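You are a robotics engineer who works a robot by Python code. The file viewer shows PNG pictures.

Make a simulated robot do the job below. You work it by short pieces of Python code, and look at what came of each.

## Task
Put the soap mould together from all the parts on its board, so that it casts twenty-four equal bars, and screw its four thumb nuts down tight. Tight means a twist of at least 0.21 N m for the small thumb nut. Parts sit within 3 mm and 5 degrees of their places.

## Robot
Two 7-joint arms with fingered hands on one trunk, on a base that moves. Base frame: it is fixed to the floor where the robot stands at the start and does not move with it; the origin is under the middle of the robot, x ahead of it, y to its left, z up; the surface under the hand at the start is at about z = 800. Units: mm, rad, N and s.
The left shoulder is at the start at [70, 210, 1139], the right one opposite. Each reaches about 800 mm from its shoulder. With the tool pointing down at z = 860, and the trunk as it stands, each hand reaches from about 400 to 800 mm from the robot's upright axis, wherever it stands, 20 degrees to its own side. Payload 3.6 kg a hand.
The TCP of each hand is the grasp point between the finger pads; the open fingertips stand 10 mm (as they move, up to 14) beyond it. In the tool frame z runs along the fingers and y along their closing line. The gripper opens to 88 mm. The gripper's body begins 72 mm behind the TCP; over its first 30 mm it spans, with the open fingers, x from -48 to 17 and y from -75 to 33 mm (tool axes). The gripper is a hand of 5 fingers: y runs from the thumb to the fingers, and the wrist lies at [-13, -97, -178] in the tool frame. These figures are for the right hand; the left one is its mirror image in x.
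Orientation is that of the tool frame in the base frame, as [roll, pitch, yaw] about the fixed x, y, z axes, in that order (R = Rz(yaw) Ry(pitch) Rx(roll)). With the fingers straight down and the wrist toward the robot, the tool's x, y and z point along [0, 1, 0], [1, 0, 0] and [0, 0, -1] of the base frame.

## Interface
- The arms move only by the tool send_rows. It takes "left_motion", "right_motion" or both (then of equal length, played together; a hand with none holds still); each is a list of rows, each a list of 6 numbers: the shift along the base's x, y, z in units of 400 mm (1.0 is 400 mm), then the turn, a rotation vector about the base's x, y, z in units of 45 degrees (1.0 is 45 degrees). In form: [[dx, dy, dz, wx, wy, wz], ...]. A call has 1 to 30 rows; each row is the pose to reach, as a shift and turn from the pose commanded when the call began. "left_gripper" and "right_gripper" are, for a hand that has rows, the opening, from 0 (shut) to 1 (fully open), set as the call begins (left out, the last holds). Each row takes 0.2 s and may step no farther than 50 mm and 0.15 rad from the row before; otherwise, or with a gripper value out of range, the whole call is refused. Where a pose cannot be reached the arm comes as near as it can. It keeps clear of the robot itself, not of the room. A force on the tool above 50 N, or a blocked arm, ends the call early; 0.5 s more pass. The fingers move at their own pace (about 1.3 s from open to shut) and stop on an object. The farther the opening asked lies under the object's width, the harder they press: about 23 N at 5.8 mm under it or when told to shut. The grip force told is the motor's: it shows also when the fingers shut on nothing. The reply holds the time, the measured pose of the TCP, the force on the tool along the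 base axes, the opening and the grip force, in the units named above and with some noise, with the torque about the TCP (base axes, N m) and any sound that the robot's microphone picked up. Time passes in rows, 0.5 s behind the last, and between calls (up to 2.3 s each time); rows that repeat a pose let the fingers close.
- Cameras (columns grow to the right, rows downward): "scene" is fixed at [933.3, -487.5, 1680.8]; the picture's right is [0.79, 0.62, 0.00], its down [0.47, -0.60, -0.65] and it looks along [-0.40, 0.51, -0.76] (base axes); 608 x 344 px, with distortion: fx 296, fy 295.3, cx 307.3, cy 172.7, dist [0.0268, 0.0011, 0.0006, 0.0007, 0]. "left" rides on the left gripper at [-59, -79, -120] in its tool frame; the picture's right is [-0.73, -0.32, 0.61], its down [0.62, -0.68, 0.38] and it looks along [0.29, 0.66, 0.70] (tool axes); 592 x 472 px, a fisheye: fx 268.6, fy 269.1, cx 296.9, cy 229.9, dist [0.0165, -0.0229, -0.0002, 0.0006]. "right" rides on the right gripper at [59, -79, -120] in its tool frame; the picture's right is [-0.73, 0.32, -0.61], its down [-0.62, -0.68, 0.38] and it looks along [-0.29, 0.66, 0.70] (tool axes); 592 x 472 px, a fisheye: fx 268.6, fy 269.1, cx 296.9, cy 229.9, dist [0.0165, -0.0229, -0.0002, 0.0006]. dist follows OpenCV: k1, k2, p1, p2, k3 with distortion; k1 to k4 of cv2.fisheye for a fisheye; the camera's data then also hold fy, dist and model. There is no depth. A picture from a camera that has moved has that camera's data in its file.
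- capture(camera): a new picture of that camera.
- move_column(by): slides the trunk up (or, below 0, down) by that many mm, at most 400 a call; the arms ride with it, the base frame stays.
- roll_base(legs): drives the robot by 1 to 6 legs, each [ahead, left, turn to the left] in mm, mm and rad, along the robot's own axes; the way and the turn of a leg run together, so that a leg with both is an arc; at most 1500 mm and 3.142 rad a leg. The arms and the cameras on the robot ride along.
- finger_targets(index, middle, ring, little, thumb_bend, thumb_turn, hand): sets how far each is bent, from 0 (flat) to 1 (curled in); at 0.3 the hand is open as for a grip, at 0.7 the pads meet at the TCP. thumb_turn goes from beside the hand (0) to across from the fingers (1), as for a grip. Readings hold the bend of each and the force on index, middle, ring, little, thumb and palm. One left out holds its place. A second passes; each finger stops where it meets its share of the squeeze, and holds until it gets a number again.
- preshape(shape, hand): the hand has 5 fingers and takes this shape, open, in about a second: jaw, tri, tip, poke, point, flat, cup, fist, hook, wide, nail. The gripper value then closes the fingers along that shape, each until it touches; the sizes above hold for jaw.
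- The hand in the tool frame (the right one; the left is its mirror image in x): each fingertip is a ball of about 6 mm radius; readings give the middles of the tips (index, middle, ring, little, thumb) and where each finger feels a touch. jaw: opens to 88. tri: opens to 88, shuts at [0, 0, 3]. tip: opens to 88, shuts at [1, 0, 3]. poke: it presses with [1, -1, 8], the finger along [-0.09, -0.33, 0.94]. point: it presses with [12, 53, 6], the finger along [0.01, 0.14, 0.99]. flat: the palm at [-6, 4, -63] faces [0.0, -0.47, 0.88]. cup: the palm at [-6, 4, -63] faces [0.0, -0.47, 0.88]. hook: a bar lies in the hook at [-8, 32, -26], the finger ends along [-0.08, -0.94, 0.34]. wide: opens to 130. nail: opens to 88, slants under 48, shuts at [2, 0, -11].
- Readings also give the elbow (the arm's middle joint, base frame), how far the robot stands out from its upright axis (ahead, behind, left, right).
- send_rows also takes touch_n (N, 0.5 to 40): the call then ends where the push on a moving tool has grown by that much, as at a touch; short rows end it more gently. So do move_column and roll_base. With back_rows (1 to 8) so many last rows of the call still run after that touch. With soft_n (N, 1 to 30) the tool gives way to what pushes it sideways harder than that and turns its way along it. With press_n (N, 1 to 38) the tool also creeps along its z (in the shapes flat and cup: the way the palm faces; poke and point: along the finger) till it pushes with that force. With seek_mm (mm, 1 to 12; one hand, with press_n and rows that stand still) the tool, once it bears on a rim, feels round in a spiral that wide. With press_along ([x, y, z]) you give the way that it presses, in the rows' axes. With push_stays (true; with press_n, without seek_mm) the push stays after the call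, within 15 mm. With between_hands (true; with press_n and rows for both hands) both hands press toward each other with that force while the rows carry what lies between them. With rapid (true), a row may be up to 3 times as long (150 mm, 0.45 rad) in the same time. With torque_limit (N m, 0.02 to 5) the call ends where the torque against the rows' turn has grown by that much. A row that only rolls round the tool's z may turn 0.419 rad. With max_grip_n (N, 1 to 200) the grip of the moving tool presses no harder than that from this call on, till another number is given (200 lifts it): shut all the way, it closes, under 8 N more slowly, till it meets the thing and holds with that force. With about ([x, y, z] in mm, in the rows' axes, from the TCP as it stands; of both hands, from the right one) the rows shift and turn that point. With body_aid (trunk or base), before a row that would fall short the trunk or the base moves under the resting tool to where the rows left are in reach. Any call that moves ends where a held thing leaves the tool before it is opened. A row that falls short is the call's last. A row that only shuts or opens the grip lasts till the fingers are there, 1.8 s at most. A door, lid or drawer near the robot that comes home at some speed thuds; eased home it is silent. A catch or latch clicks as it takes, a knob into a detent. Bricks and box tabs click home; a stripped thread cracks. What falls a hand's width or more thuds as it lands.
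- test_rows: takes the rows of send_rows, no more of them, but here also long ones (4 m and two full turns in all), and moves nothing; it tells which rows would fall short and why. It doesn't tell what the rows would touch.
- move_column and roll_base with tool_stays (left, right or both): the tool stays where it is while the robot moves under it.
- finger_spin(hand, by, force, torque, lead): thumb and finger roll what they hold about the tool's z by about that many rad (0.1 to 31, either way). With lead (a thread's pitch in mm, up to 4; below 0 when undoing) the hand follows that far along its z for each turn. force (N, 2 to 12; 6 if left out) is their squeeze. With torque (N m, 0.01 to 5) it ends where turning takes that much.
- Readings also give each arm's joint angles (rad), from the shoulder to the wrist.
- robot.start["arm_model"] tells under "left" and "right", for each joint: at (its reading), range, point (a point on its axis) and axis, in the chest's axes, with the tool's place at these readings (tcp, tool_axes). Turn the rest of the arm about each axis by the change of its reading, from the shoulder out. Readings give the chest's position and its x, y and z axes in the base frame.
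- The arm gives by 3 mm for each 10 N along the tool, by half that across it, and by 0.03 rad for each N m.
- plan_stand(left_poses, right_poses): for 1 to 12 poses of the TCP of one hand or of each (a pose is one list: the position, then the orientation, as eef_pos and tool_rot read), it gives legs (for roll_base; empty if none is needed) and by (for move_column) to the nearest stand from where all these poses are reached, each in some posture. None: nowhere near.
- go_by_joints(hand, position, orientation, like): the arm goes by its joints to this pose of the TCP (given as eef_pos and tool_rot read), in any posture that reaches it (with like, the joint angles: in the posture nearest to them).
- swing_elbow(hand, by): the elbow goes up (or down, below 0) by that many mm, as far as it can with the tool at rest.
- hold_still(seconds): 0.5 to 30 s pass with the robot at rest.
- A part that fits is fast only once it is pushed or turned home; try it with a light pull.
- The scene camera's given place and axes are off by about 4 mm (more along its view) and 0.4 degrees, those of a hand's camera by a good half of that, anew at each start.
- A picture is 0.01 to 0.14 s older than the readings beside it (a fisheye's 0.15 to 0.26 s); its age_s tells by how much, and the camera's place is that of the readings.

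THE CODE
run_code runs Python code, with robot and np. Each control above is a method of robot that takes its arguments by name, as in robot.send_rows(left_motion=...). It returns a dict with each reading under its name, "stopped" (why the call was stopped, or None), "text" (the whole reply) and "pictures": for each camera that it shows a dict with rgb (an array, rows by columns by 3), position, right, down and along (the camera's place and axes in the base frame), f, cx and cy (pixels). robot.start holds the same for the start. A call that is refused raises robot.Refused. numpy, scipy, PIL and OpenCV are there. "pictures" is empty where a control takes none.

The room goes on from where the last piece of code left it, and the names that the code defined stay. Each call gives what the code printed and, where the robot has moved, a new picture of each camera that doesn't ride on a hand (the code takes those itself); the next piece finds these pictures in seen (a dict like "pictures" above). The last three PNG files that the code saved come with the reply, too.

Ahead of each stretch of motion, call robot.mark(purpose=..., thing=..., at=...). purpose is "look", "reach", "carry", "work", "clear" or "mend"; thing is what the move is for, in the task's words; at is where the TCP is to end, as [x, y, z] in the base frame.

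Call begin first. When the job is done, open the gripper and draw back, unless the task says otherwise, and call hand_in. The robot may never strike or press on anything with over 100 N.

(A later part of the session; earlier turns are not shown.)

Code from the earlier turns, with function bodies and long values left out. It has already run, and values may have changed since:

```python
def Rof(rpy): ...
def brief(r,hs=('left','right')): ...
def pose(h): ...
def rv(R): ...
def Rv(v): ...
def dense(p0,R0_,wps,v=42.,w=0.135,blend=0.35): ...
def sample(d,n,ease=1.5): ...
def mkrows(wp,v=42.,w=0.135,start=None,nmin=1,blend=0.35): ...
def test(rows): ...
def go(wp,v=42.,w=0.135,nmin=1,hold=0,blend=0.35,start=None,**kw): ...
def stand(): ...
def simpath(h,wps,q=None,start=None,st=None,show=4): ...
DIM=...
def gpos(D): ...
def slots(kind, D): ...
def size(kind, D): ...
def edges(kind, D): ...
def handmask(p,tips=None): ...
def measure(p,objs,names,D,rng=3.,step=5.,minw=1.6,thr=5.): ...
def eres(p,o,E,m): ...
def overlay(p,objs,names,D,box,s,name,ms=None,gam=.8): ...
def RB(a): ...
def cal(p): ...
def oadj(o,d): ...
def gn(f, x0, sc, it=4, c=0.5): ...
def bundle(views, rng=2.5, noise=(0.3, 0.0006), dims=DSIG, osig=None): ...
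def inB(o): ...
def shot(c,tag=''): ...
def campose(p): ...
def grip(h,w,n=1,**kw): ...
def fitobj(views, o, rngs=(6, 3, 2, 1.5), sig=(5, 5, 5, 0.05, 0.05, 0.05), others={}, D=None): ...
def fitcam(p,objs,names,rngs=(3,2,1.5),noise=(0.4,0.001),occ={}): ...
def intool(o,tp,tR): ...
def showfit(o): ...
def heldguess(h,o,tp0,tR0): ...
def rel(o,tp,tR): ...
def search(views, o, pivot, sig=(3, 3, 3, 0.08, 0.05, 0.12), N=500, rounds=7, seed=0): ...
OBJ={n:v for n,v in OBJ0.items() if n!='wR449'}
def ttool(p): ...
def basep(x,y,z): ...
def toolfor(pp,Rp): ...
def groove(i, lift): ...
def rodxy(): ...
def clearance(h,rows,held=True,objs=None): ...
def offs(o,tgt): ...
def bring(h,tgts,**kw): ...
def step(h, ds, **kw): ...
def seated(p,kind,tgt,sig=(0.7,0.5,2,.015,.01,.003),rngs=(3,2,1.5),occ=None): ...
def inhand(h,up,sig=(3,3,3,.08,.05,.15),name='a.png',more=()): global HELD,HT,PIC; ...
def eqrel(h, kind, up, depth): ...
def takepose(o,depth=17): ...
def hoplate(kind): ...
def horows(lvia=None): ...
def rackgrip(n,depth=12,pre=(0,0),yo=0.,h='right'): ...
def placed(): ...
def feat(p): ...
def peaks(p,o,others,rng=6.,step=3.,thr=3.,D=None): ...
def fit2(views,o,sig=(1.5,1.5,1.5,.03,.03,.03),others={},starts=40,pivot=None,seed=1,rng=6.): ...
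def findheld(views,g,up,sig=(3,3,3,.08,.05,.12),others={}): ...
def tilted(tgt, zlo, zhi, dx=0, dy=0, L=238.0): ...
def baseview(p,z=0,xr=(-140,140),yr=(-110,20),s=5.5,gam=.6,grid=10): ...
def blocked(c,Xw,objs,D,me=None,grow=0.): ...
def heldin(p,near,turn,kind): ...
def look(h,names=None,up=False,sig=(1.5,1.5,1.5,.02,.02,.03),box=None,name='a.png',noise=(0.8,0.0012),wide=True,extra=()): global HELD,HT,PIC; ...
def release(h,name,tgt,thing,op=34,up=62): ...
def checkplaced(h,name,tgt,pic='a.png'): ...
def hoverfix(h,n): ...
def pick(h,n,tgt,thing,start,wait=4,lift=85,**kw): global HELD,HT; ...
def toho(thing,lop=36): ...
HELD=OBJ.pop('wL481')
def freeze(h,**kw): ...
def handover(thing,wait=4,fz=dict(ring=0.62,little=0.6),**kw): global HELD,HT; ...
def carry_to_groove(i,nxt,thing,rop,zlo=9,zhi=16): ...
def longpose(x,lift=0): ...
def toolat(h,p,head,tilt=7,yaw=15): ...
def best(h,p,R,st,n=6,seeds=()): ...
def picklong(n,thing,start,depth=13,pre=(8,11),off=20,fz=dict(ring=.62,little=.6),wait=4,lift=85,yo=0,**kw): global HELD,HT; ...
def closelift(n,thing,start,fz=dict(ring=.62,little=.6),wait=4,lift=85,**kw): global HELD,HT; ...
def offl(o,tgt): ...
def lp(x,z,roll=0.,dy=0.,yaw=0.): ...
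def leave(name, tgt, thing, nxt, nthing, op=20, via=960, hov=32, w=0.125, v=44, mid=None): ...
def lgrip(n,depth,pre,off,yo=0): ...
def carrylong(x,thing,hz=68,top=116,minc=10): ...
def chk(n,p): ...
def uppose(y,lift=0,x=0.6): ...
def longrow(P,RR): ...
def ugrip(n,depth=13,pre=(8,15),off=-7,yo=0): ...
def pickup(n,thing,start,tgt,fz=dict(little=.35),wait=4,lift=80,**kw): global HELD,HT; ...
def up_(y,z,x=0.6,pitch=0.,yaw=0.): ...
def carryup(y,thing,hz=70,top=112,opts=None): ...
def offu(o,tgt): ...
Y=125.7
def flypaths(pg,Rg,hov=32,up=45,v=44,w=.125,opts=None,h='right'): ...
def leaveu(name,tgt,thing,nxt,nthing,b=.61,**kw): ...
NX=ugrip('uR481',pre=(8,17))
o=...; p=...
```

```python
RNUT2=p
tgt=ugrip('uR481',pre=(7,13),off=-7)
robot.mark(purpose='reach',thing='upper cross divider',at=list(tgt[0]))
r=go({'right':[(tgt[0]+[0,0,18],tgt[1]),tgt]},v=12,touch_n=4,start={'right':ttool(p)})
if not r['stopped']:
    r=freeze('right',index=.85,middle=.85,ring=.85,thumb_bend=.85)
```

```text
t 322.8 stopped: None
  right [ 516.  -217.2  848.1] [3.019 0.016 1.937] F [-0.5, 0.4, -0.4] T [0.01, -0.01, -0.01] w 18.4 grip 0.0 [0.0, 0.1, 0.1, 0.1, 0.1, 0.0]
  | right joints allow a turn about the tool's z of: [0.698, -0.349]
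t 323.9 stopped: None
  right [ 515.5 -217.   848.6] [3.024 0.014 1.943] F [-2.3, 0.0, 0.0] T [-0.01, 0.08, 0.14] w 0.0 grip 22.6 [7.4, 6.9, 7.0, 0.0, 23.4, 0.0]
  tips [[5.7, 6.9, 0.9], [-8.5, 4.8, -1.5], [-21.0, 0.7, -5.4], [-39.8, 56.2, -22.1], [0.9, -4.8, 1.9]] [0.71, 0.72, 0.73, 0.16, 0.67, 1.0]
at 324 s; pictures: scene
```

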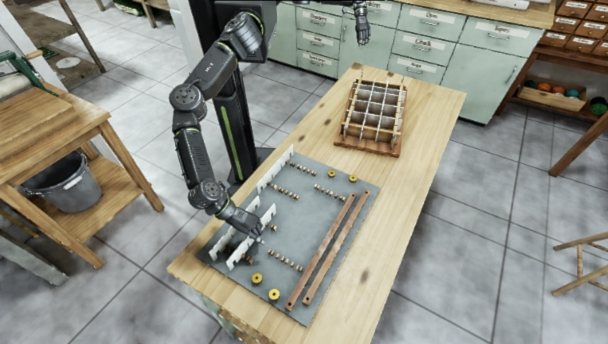

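```python
if closelift('uR481','upper cross divider',tgt,fz=dict(little=.1),wait=4,lift=80):
    o=inhand('right',True,sig=(2,2,2,.08,.06,.1))
```

```text
t 324.9 stopped: None
  right [ 515.3 -216.9  848.4] [3.024 0.013 1.939] F [-2.7, 0.3, 0.0] T [0.0, 0.0, -0.01] w 7.9 grip 22.7 [9.4, 4.2, 0.2, 0.1, 16.8, 0.0]
  | right joints allow a turn about the tool's z of: [0.698, -0.349]
  tips [[2.6, 9.0, 2.2], [-8.4, 6.9, 0.9], [-22.5, 5.4, -0.9], [-35.9, 12.6, -9.6], [0.8, -2.7, -0.1]]
t 326.1 stopped: None
  right [ 515.4 -217.1  848.5] [3.024 0.013 1.939] F [-3.5, -0.7, 0.3] T [-0.03, 0.01, 0.05] w 0.2 grip 16.5 [9.4, 5.1, 0.5, 0.1, 17.7, 0.0]
  tips [[2.6, 9.0, 2.2], [-8.4, 6.9, 0.9], [-22.5, 5.4, -0.9], [-38.0, 46.6, -15.7], [0.8, -2.7, -0.1]] [0.69, 0.71, 0.71, 0.32, 0.69, 1.0]
t 327.8 stopped: None
  right [ 514.8 -216.6  930.5] [3.024 0.013 1.939] F [-1.4, 0.1, -1.2] T [0.05, 0.01, 0.03] w 0.2 grip 16.2 [10.5, 5.4, 0.2, 0.1, 16.2, 0.1]
  | right joints allow a turn about the tool's z of: [0.698, -0.524]
[[2.6, 9.0, 2.2], [-8.4, 6.9, 0.9], [-22.5, 5.4, -0.9], [-39.9, 49.3, -17.1], [1.2, -1.9, -0.2]]
  fit n 256 mad 0.14 inl 0.89 sd [0.1  0.12 0.1  0.13 0.07 0.07]
  scores [np.float64(0.69), np.float64(0.64)]
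  in tool: near edge [ -6.62   5.43 -15.52] turn deg [10.63  1.27 13.97]
at 328 s; pictures: scene, a.png
```

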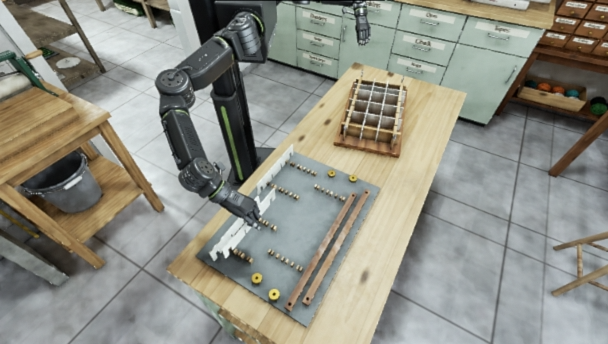

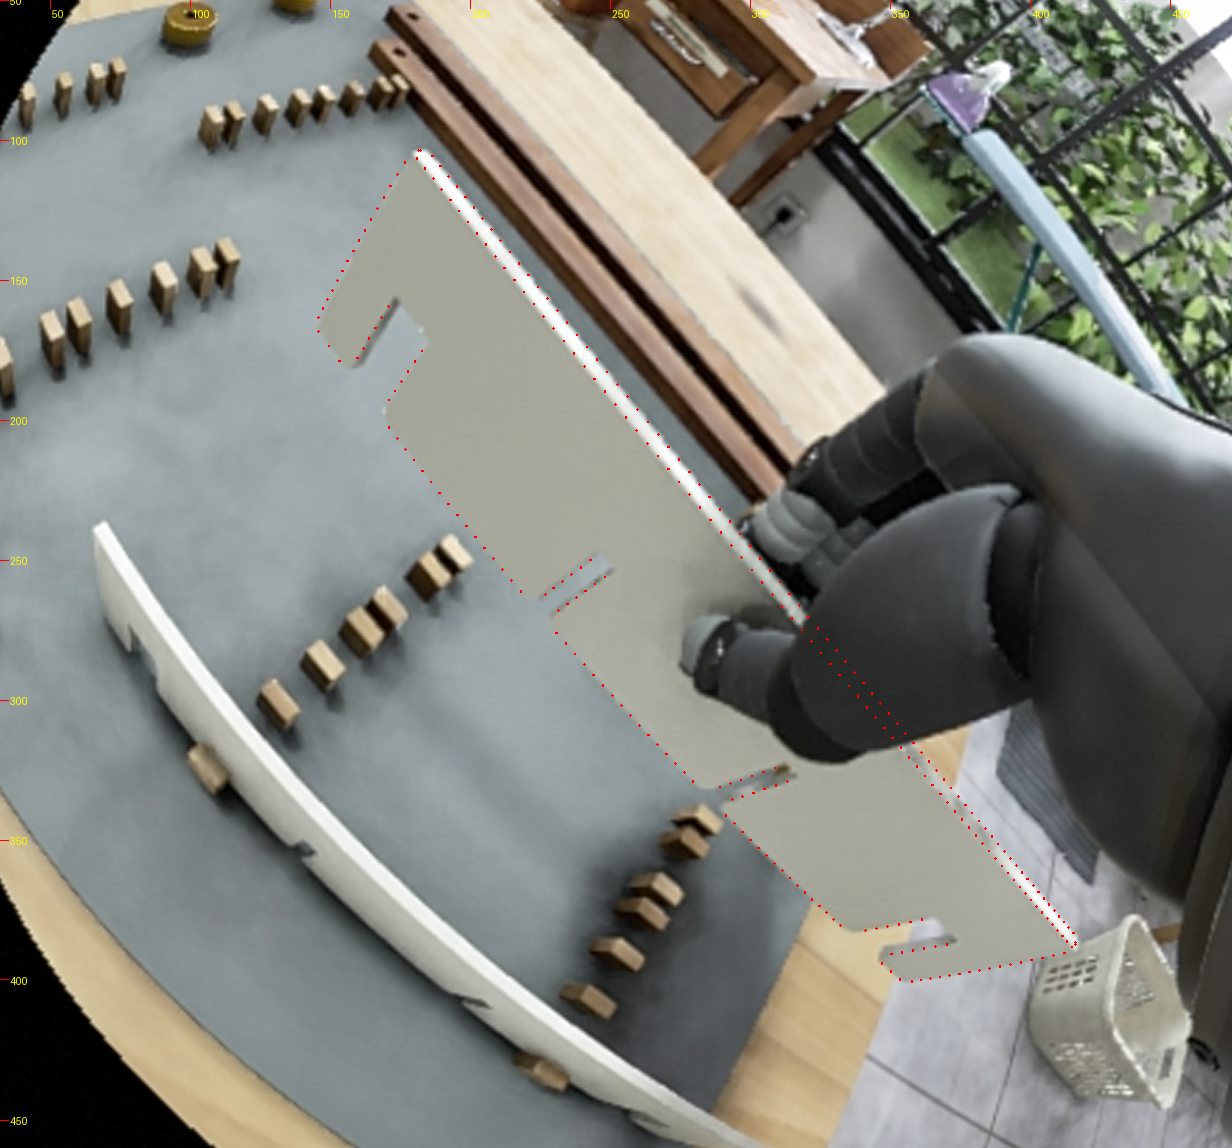

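```python
Y=41.7
if carryup(Y,'upper cross divider'):
    o=look('right',up=True,sig=(2,2,2,.05,.05,.1),box=(30,30,470,460));offu(o,uppose(Y))
```

```text
23 every row is in reach
clearance [67, 71, 80, 92, 94, 97, 100, 101, 106, 117, 112, 84, 55, 33, 40, 58, 58, 56, 56, 54, 52, 22, 12]
t 333.7 stopped: None
  right [483.9 591.1 927.7] [ 2.958  0.046 -2.512] F [0.1, -0.2, 0.0] T [-0.01, 0.01, 0.0] w 0.2 grip 16.6 [10.9, 5.1, 0.2, 0.0, 16.3, 0.0]
  | right joints allow a turn about the tool's z of: [0.698, -0.524]
[[2.6, 9.0, 2.2], [-8.4, 6.9, 0.9], [-22.5, 5.4, -0.9], [-39.9, 49.3, -17.1], [2.4, -1.9, -0.4]] [1.335, 0.485, -1.55, 1.117, 2.21, -0.998, -1.314]
  fit n 252 mad 0.10 inl 0.90 sd [0.1  0.11 0.09 0.12 0.06 0.06]
  scores [np.float64(0.79), np.float64(0.78)]
cam [-0.47  0.04  1.38 -0.04 -0.03 -0.01] sd [0.16 0.14 0.11 0.04 0.04 0.04] n 532 mad 0.26
  fit n 252 mad 0.10 inl 0.90 sd [0.1  0.11 0.09 0.12 0.06 0.06]
  in tool: near edge [ -6.48   5.91 -15.2 ] turn deg [11.08  1.08 15.75]
    near bottom [ 0.13  1.97 63.52]
    mid  bottom [ 0.09 -0.75 63.68]
    far  bottom [ 0.05 -3.48 63.84]
    mid  top    [ 0.01 -0.33 63.68]
    turn (mould axes, deg) [-0.44 -0.09 -1.61]
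    tips in the plate (x, y, over top) [[-10.0, 4.0, -17.0], [1.0, 5.0, -16.0], [15.0, 7.0, -13.0], [20.0, 50.0, 11.0], [-7.0, -7.0, -16.0]]
at 334 s; pictures: scene, a.png
```

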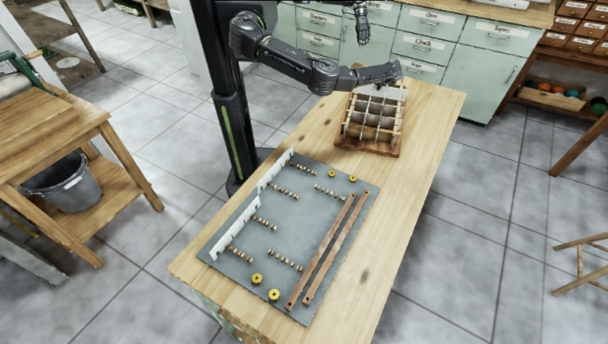

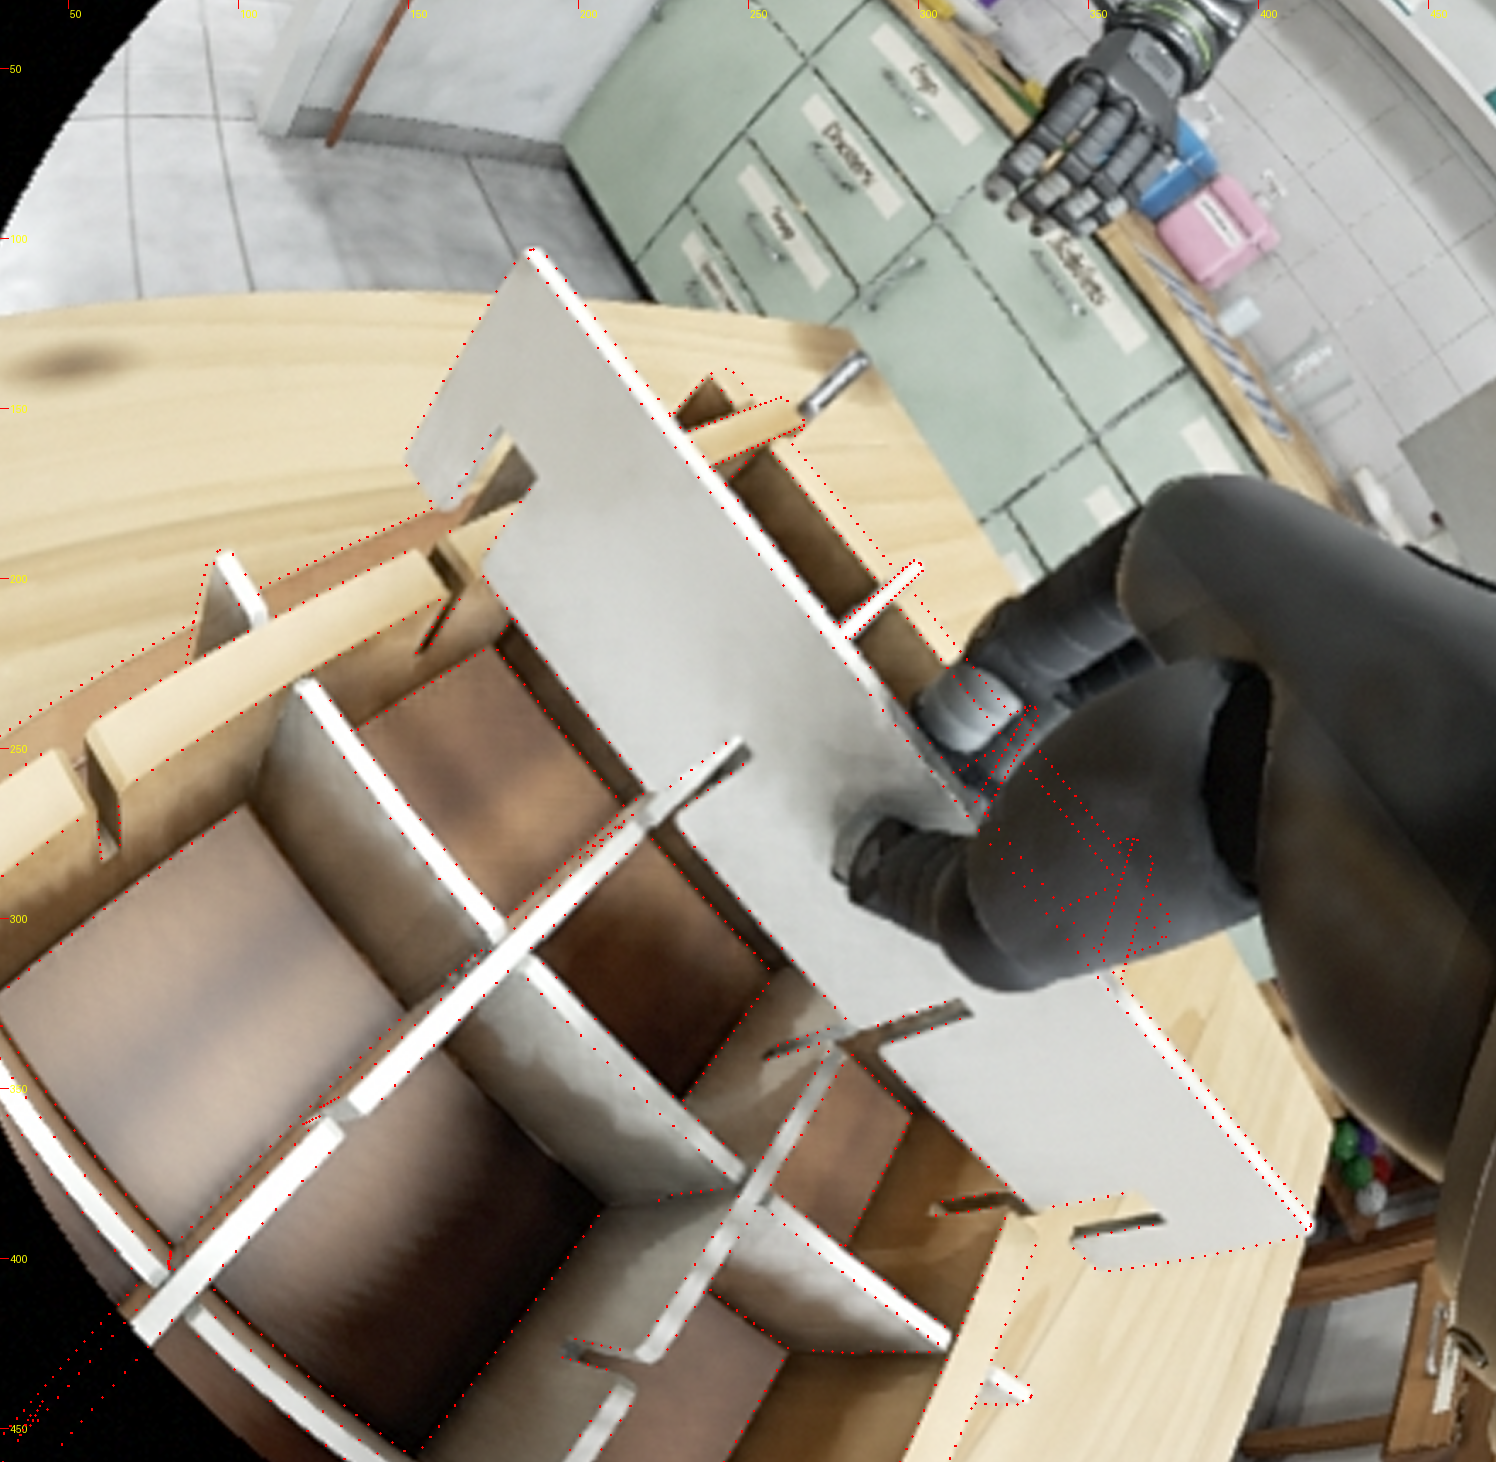

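```python
robot.mark(purpose='carry',thing='upper cross divider',at=list(toolfor(*uppose(Y))[0]))
r=bring('right',[up_(Y,60),up_(Y,37)],v=4,w=.016,touch_n=4,hold=1)
o=look('right',up=True,sig=(1.5,1.5,1.5,.03,.03,.05),box=(30,30,470,460));offu(o,uppose(Y))
```

```text
t 336.2 stopped: None
  right [484.1 593.3 903.9] [ 2.951  0.043 -2.485] F [-0.5, 1.3, -0.8] T [0.02, 0.03, 0.01] w 0.2 grip 16.3 [11.2, 5.4, 0.1, 0.0, 16.0, 0.0]
  | right joints allow a turn about the tool's z of: [0.698, -0.349]
  fit n 229 mad 0.13 inl 0.94 sd [0.11 0.11 0.1  0.12 0.07 0.07]
  scores [np.float64(0.8), np.float64(0.8)]
cam [-1.99  0.48  0.33 -0.05 -0.05 -0.08] sd [0.13 0.12 0.09 0.04 0.04 0.03] n 485 mad 0.27
  fit n 220 mad 0.14 inl 0.95 sd [0.12 0.12 0.1  0.12 0.07 0.08]
  in tool: near edge [ -6.31   5.53 -15.39] turn deg [ 9.63  0.74 15.73]
    near bottom [ 0.97  0.93 39.66]
    mid  bottom [ 0.97  0.78 39.88]
    far  bottom [ 0.97  0.63 40.1 ]
    mid  top    [ 0.84 -0.75 39.86]
    turn (mould axes, deg) [ 1.59 -0.13 -0.09]
    tips in the plate (x, y, over top) [[-10.0, 4.0, -17.0], [1.0, 5.0, -16.0], [15.0, 7.0, -14.0], [20.0, 50.0, 10.0], [-7.0, -7.0, -16.0]]
at 336 s; pictures: scene, a.png
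```

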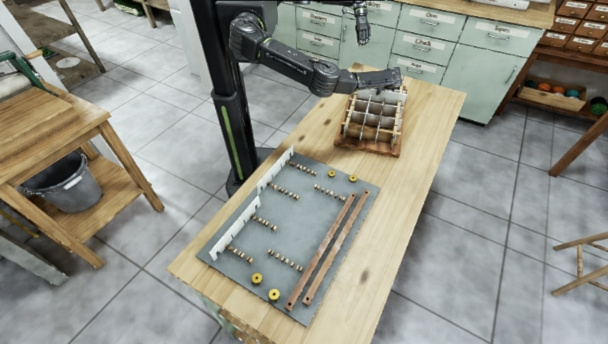

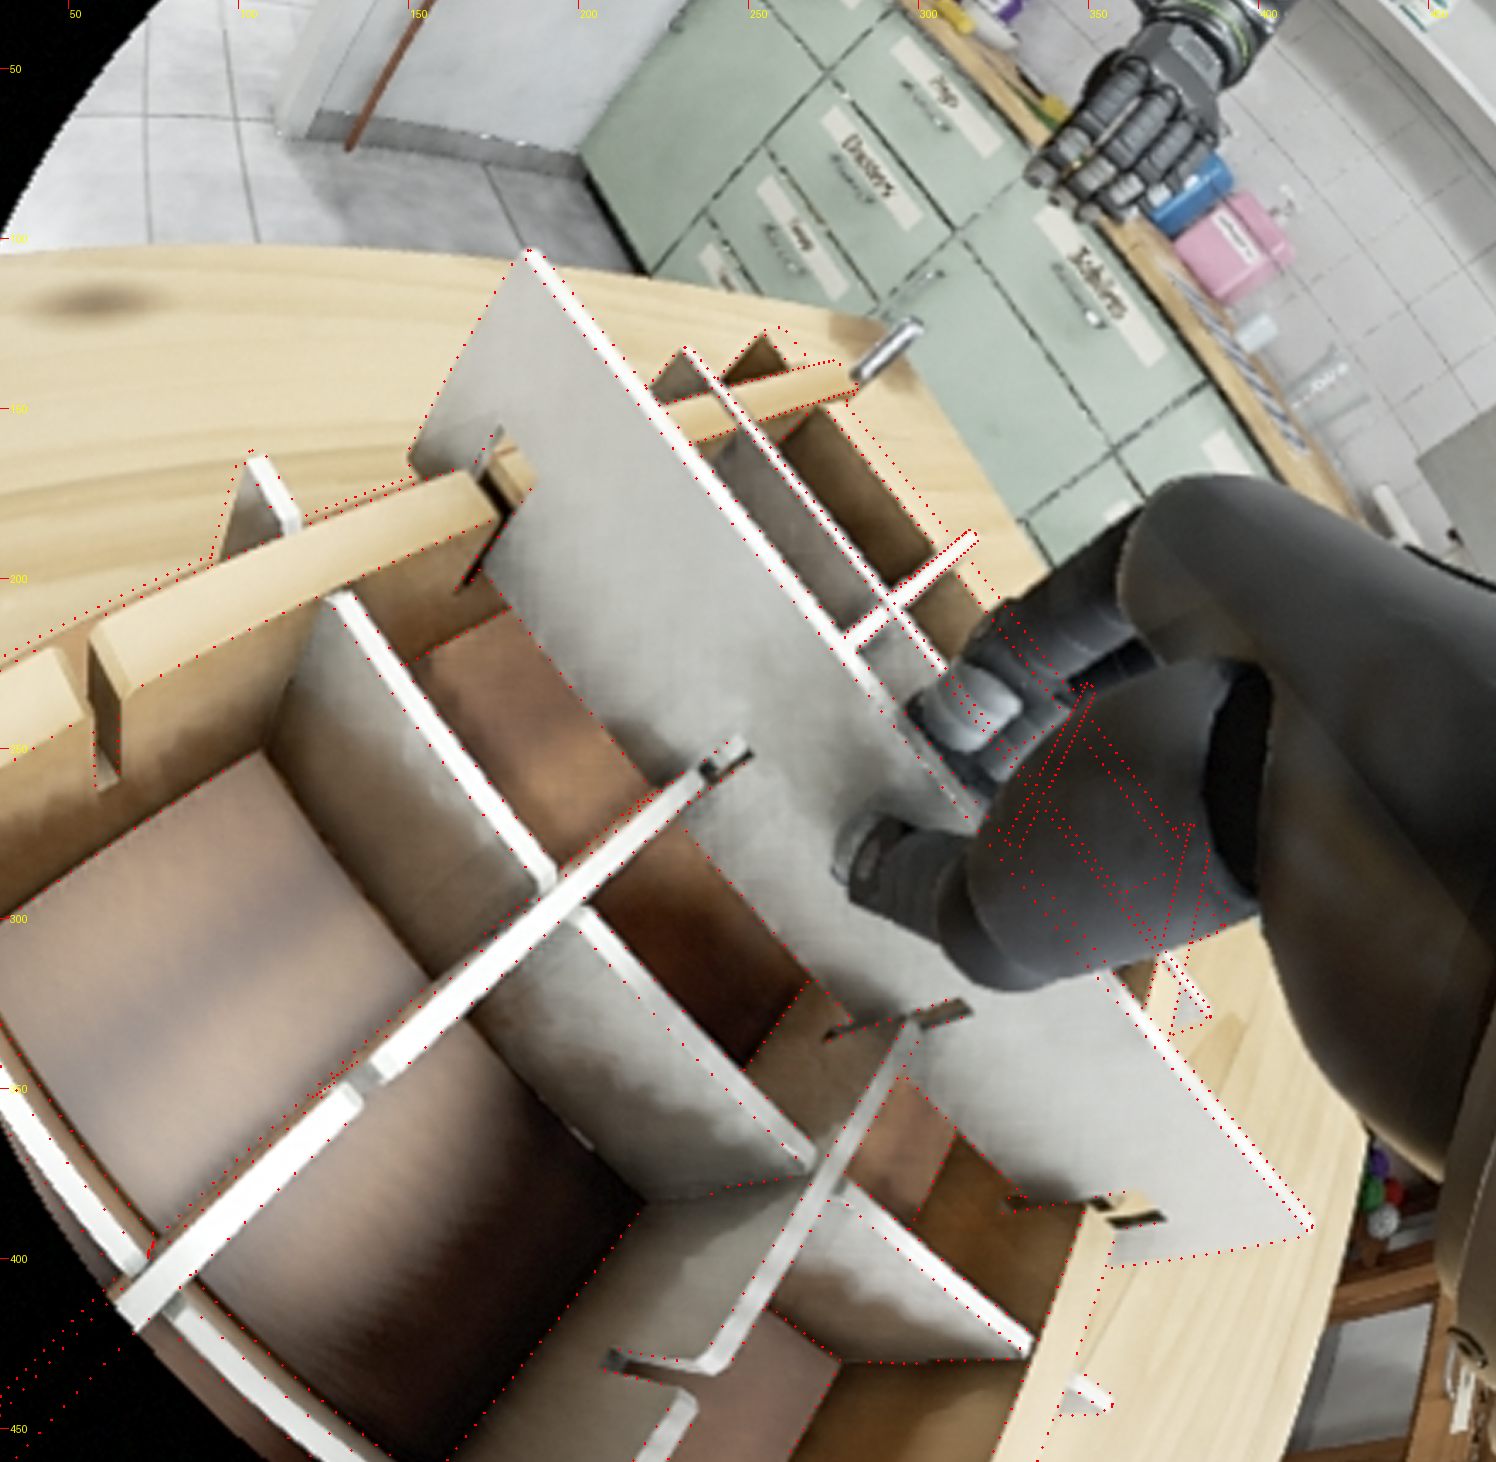

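```python
r=bring('right',[up_(Y+.1,33,1.0),up_(Y+.1,-.5,1.0)],v=3.4,w=.012,hold=1,touch_n=5)
o=look('right',up=True,sig=(1.5,1.5,1.5,.03,.03,.04),box=(30,30,470,460));offu(o,uppose(Y))
```

```text
t 339.3 stopped: None
  right [483.2 593.8 865.2] [ 2.978  0.031 -2.482] F [0.2, 1.8, 0.3] T [0.01, -0.02, 0.02] w 0.2 grip 16.9 [11.3, 5.6, 0.4, 0.1, 16.3, 0.1]
  | right joints allow a turn about the tool's z of: [0.698, -0.349]
  fit n 123 mad 0.09 inl 0.97 sd [0.17 0.16 0.17 0.54 0.1  0.13]
  scores [np.float64(0.85), np.float64(0.88)]
cam [ 0.28 -0.51  1.09 -0.03 -0.   -0.09] sd [0.09 0.08 0.08 0.03 0.04 0.03] n 503 mad 0.27
  fit n 122 mad 0.09 inl 0.97 sd [0.17 0.16 0.16 0.47 0.1  0.13]
  in tool: near edge [ -5.95   5.94 -15.45] turn deg [ 9.7   0.16 15.79]
    near bottom [ 0.19  1.15 -0.54]
    mid  bottom [0.18 0.93 0.24]
    far  bottom [0.18 0.7  1.02]
    mid  top    [-0.26  0.93  0.24]
    turn (mould axes, deg) [ 0.   -0.46 -0.13]
    tips in the plate (x, y, over top) [[-9.0, 4.0, -17.0], [2.0, 4.0, -16.0], [16.0, 6.0, -14.0], [21.0, 50.0, 10.0], [-6.0, -7.0, -16.0]]
at 339 s; pictures: scene, a.png
```

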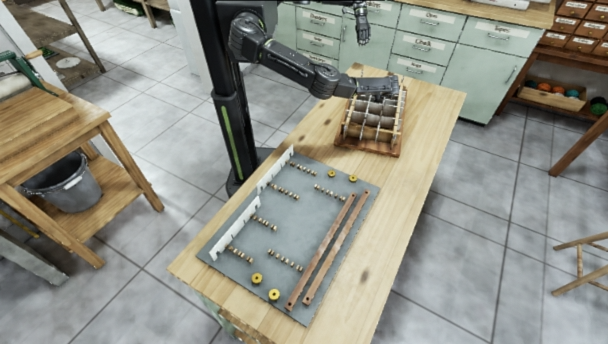

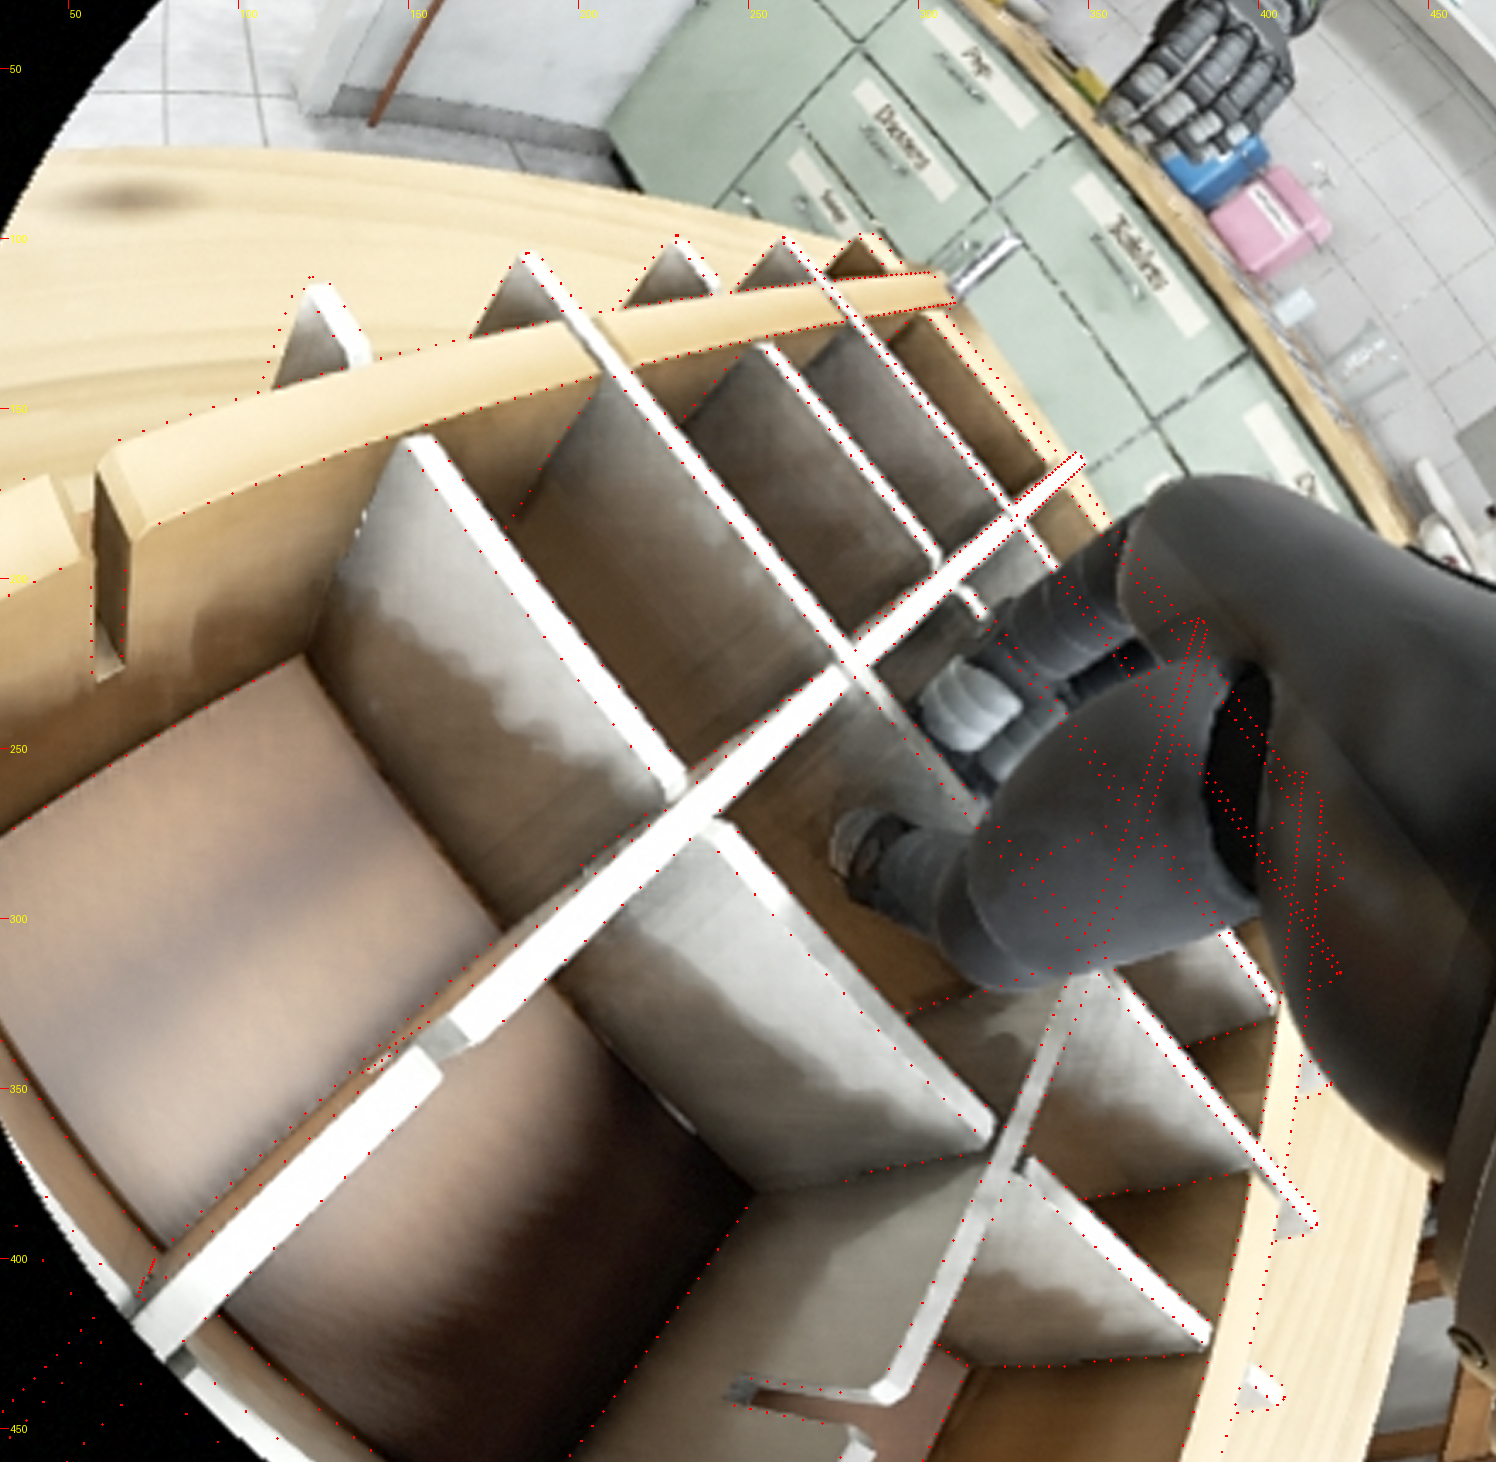

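```python
def leaveu(name,tgt,thing,nxt,nthing,b=.62,op=20,**kw):
    h='right';p,R=pose(h)
    rows=flypaths(*nxt,**kw)
    if rows is None: return False
    OBJ[name]=dict(kind=HELD['kind'],p=HELD['p'].copy(),R=tgt[1],sig=np.array([1,.7,1.5,.03,.003,.003]));OBJ[name]['p'][2]=tgt[0][2]
    robot.mark(purpose='clear',thing=thing,at=list(p+[0,0,60]))
    r=freeze(h,index=b,middle=b,ring=b,thumb_bend=b)
    if max(r['right_finger forces'])>1.5: print('still touching');return False
    robot.mark(purpose='reach',thing=nthing,at=list(nxt[0]))
    rows['right_motion']=rows['right_motion'][1:] if rows['right_motion'][1][2]*400<25 else rows['right_motion']
    rows['right_motion']+=[rows['right_motion'][-1]]*2
    r=robot.send_rows(**rows,right_gripper=op/88);brief(r,[h]);print(r['right_fingertips'],r['right_joint angles']);return True
o=chk('uR416',RNUT2)
NX=ugrip('uR416',pre=(8,16))
if leaveu('U42',uppose(Y),'upper cross divider',NX,'upper cross divider'):
    p=hoverfix('right','uR416');print(ttool(p)[0]-NX[0])
    o=chk('uR416',p)
    overlay(cal(p),OBJ,[k for k in OBJ if OBJ[k].get('rack')],DIM,(20,40,460,470),3,'a.png')
```

```text
fit n 258 mad 0.31 inl 0.91 sd [0.07 0.06 0.19 0.08 0.1  0.03]
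uR416 shift [-0.09  0.01 -0.09] [-0.04  0.03 -0.01]
23 every row is in reach
t 340.6 stopped: None
  right [483.9 593.7 863.1] [ 2.978  0.031 -2.484] F [0.9, -0.1, 0.2] T [-0.02, 0.0, -0.01] w 13.5 grip 0.0 [0.0, 0.1, 0.0, 0.0, 0.1, 0.0]
  tips [[4.0, 14.9, 2.9], [-8.7, 15.5, 2.4], [-22.3, 14.7, -0.4], [-42.2, 59.4, -25.1], [0.8, -12.9, 3.0]] [0.62, 0.62, 0.62, 0.09, 0.66, 1.0]
t 346.2 stopped: None
  right [ 455.5 -228.1  880.8] [2.999 0.026 1.992] F [0.8, -0.2, 0.3] T [-0.01, 0.02, 0.0] w 22.9 grip 0.1 [0.0, 0.0, 0.0, 0.0, 0.0, 0.0]
  | right joints allow a turn about the tool's z of: [1.222, -0.524]
[[4.7, 16.2, 3.1], [-9.4, 16.1, 2.7], [-23.3, 16.4, -0.5], [-36.2, 18.4, -10.3], [-0.2, -17.0, 2.3]] [1.829, 2.297, -2.054, 1.148, 2.349, -0.887, -1.382]
cam [ 0.14  1.52 -0.77 -0.   -0.01 -0.02] sd [0.24 0.27 0.21 0.07 0.07 0.04] n 265 mad 0.18
[ 2.01 -1.83 30.59]
  fit n 277 mad 0.18 inl 0.90 sd [0.07 0.08 0.12 0.1  0.07 0.06]
uR416 shift [-0.03 -0.13  0.11] [-0.05  0.    0.02]
at 346 s; pictures: scene, a.png
```

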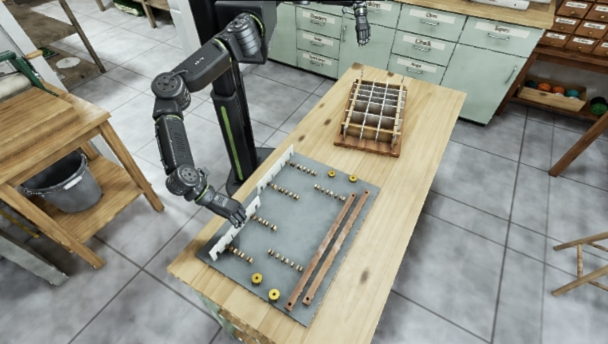

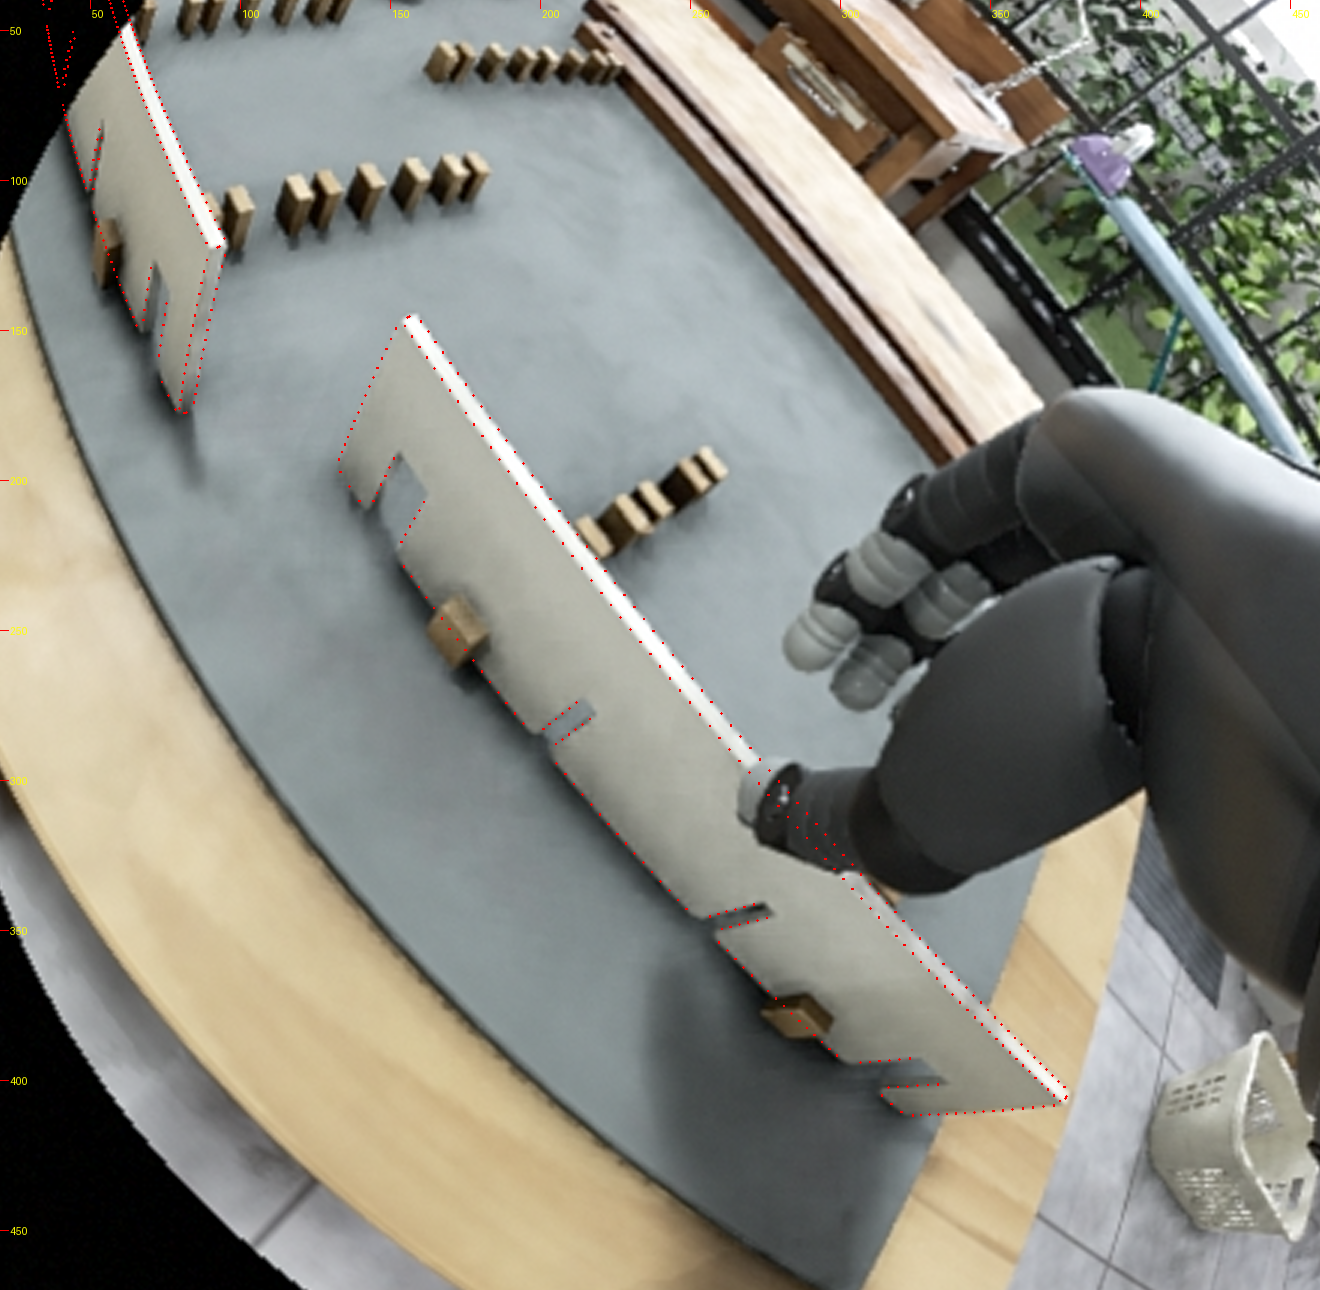

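```python
Y=-42.3
if pickup('uR416','upper cross divider',ttool(p),ugrip('uR416',pre=(8,16)),fz=dict(little=.05)):
    o=inhand('right',True,sig=(2,2,2,.08,.06,.1),name=None)
    if carryup(Y,'upper cross divider',hz=72):
        o=look('right',up=True,sig=(2,2,2,.05,.05,.1),box=(30,30,470,460));offu(o,uppose(Y))
```

```text
t 348.1 stopped: None
  right [ 452.  -225.8  849.6] [3.008 0.026 1.984] F [0.1, -0.3, 0.5] T [0.02, 0.0, -0.01] w 22.9 grip 0.2 [0.1, 0.0, 0.0, 0.0, 0.0, 0.1]
  | right joints allow a turn about the tool's z of: [1.222, -0.524]
t 350.0 stopped: None
  right [ 451.7 -225.6  849.3] [3.01  0.027 1.986] F [0.1, 0.6, 0.0] T [0.04, -0.02, 0.08] w 0.5 grip 23.1 [10.2, 6.9, 2.6, 0.1, 20.0, 0.0]
  | right joints allow a turn about the tool's z of: [1.222, -0.524]
  tips [[2.8, 6.1, 1.7], [-8.7, 3.0, 2.8], [-24.2, 0.0, 0.6], [-36.1, 0.8, -9.7], [0.8, -5.3, 0.7]]
t 351.3 stopped: None
  right [ 451.7 -225.6  849.4] [3.01  0.027 1.986] F [-0.3, 0.7, -0.1] T [0.03, 0.03, 0.1] w 0.4 grip 19.6 [10.0, 6.9, 2.5, 0.0, 20.0, 0.1]
  tips [[2.8, 6.1, 1.7], [-8.7, 3.0, 2.8], [-24.2, 0.0, 0.6], [-36.7, 37.0, -10.5], [0.8, -5.3, 0.7]] [0.7, 0.71, 0.72, 0.44, 0.69, 1.0]
t 353.3 stopped: None
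  right [ 452.4 -226.2  929.4] [3.01  0.025 1.983] F [0.2, 0.6, 0.0] T [-0.02, -0.01, 0.02] w 0.4 grip 19.5 [11.9, 6.4, 0.9, 0.0, 19.1, 0.0]
  | right joints allow a turn about the tool's z of: [3.491, -0.698]
[[2.8, 6.1, 1.7], [-9.3, 1.7, 3.5], [-22.3, -1.2, -1.4], [-40.7, 56.3, -21.6], [0.8, -5.3, 0.7]]
  fit n 260 mad 0.17 inl 0.85 sd [0.11 0.11 0.11 0.12 0.07 0.07]
  scores [np.float64(0.65), np.float64(0.39)]
  in tool: near edge [ -8.42   0.67 -14.45] turn deg [ 8.57 -0.58 21.65]
21 every row is in reach
clearance [51, 51, 56, 62, 69, 77, 83, 86, 89, 100, 118, 93, 59, 32, 36, 48, 57, 54, 54, 25, 14]
t 358.0 stopped: None
  right [512.  517.  937.2] [ 2.993  0.013 -2.372] F [-0.4, 1.0, -1.6] T [-0.02, -0.02, -0.04] w 0.4 grip 19.1 [13.0, 6.1, 0.3, 0.1, 19.3, 0.0]
  | right joints allow a turn about the tool's z of: [0.873, -0.349]
[[2.8, 6.1, 1.7], [-9.3, 1.7, 3.5], [-23.6, -2.0, -2.2], [-42.3, 59.1, -24.9], [2.5, -4.9, 0.6]] [1.403, 0.604, -1.63, 1.1, 2.328, -1.201, -1.511]
  fit n 261 mad 0.12 inl 0.93 sd [0.1  0.11 0.1  0.11 0.07 0.07]
  scores [np.float64(0.76), np.float64(0.75)]
cam [ 0.29  0.09  0.74 -0.04 -0.09  0.06] sd [0.16 0.15 0.1  0.03 0.04 0.04] n 570 mad 0.35
  fit n 261 mad 0.13 inl 0.94 sd [0.1  0.1  0.1  0.11 0.07 0.07]
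  in tool: near edge [ -8.14   0.39 -14.63] turn deg [ 8.69  0.01 23.87]
    near bottom [ 0.24  3.1  73.55]
    mid  bottom [ 0.17 -0.1  71.77]
    far  bottom [ 0.1  -3.3  69.98]
    mid  top    [ 1.2   0.29 71.76]
    turn (mould axes, deg) [-0.42  1.06 -1.89]
    tips in the plate (x, y, over top) [[-13.0, 3.0, -16.0], [-0.0, 4.0, -18.0], [15.0, 6.0, -12.0], [8.0, 65.0, 20.0], [-8.0, -7.0, -16.0]]
at 358 s; pictures: scene, a.png
```

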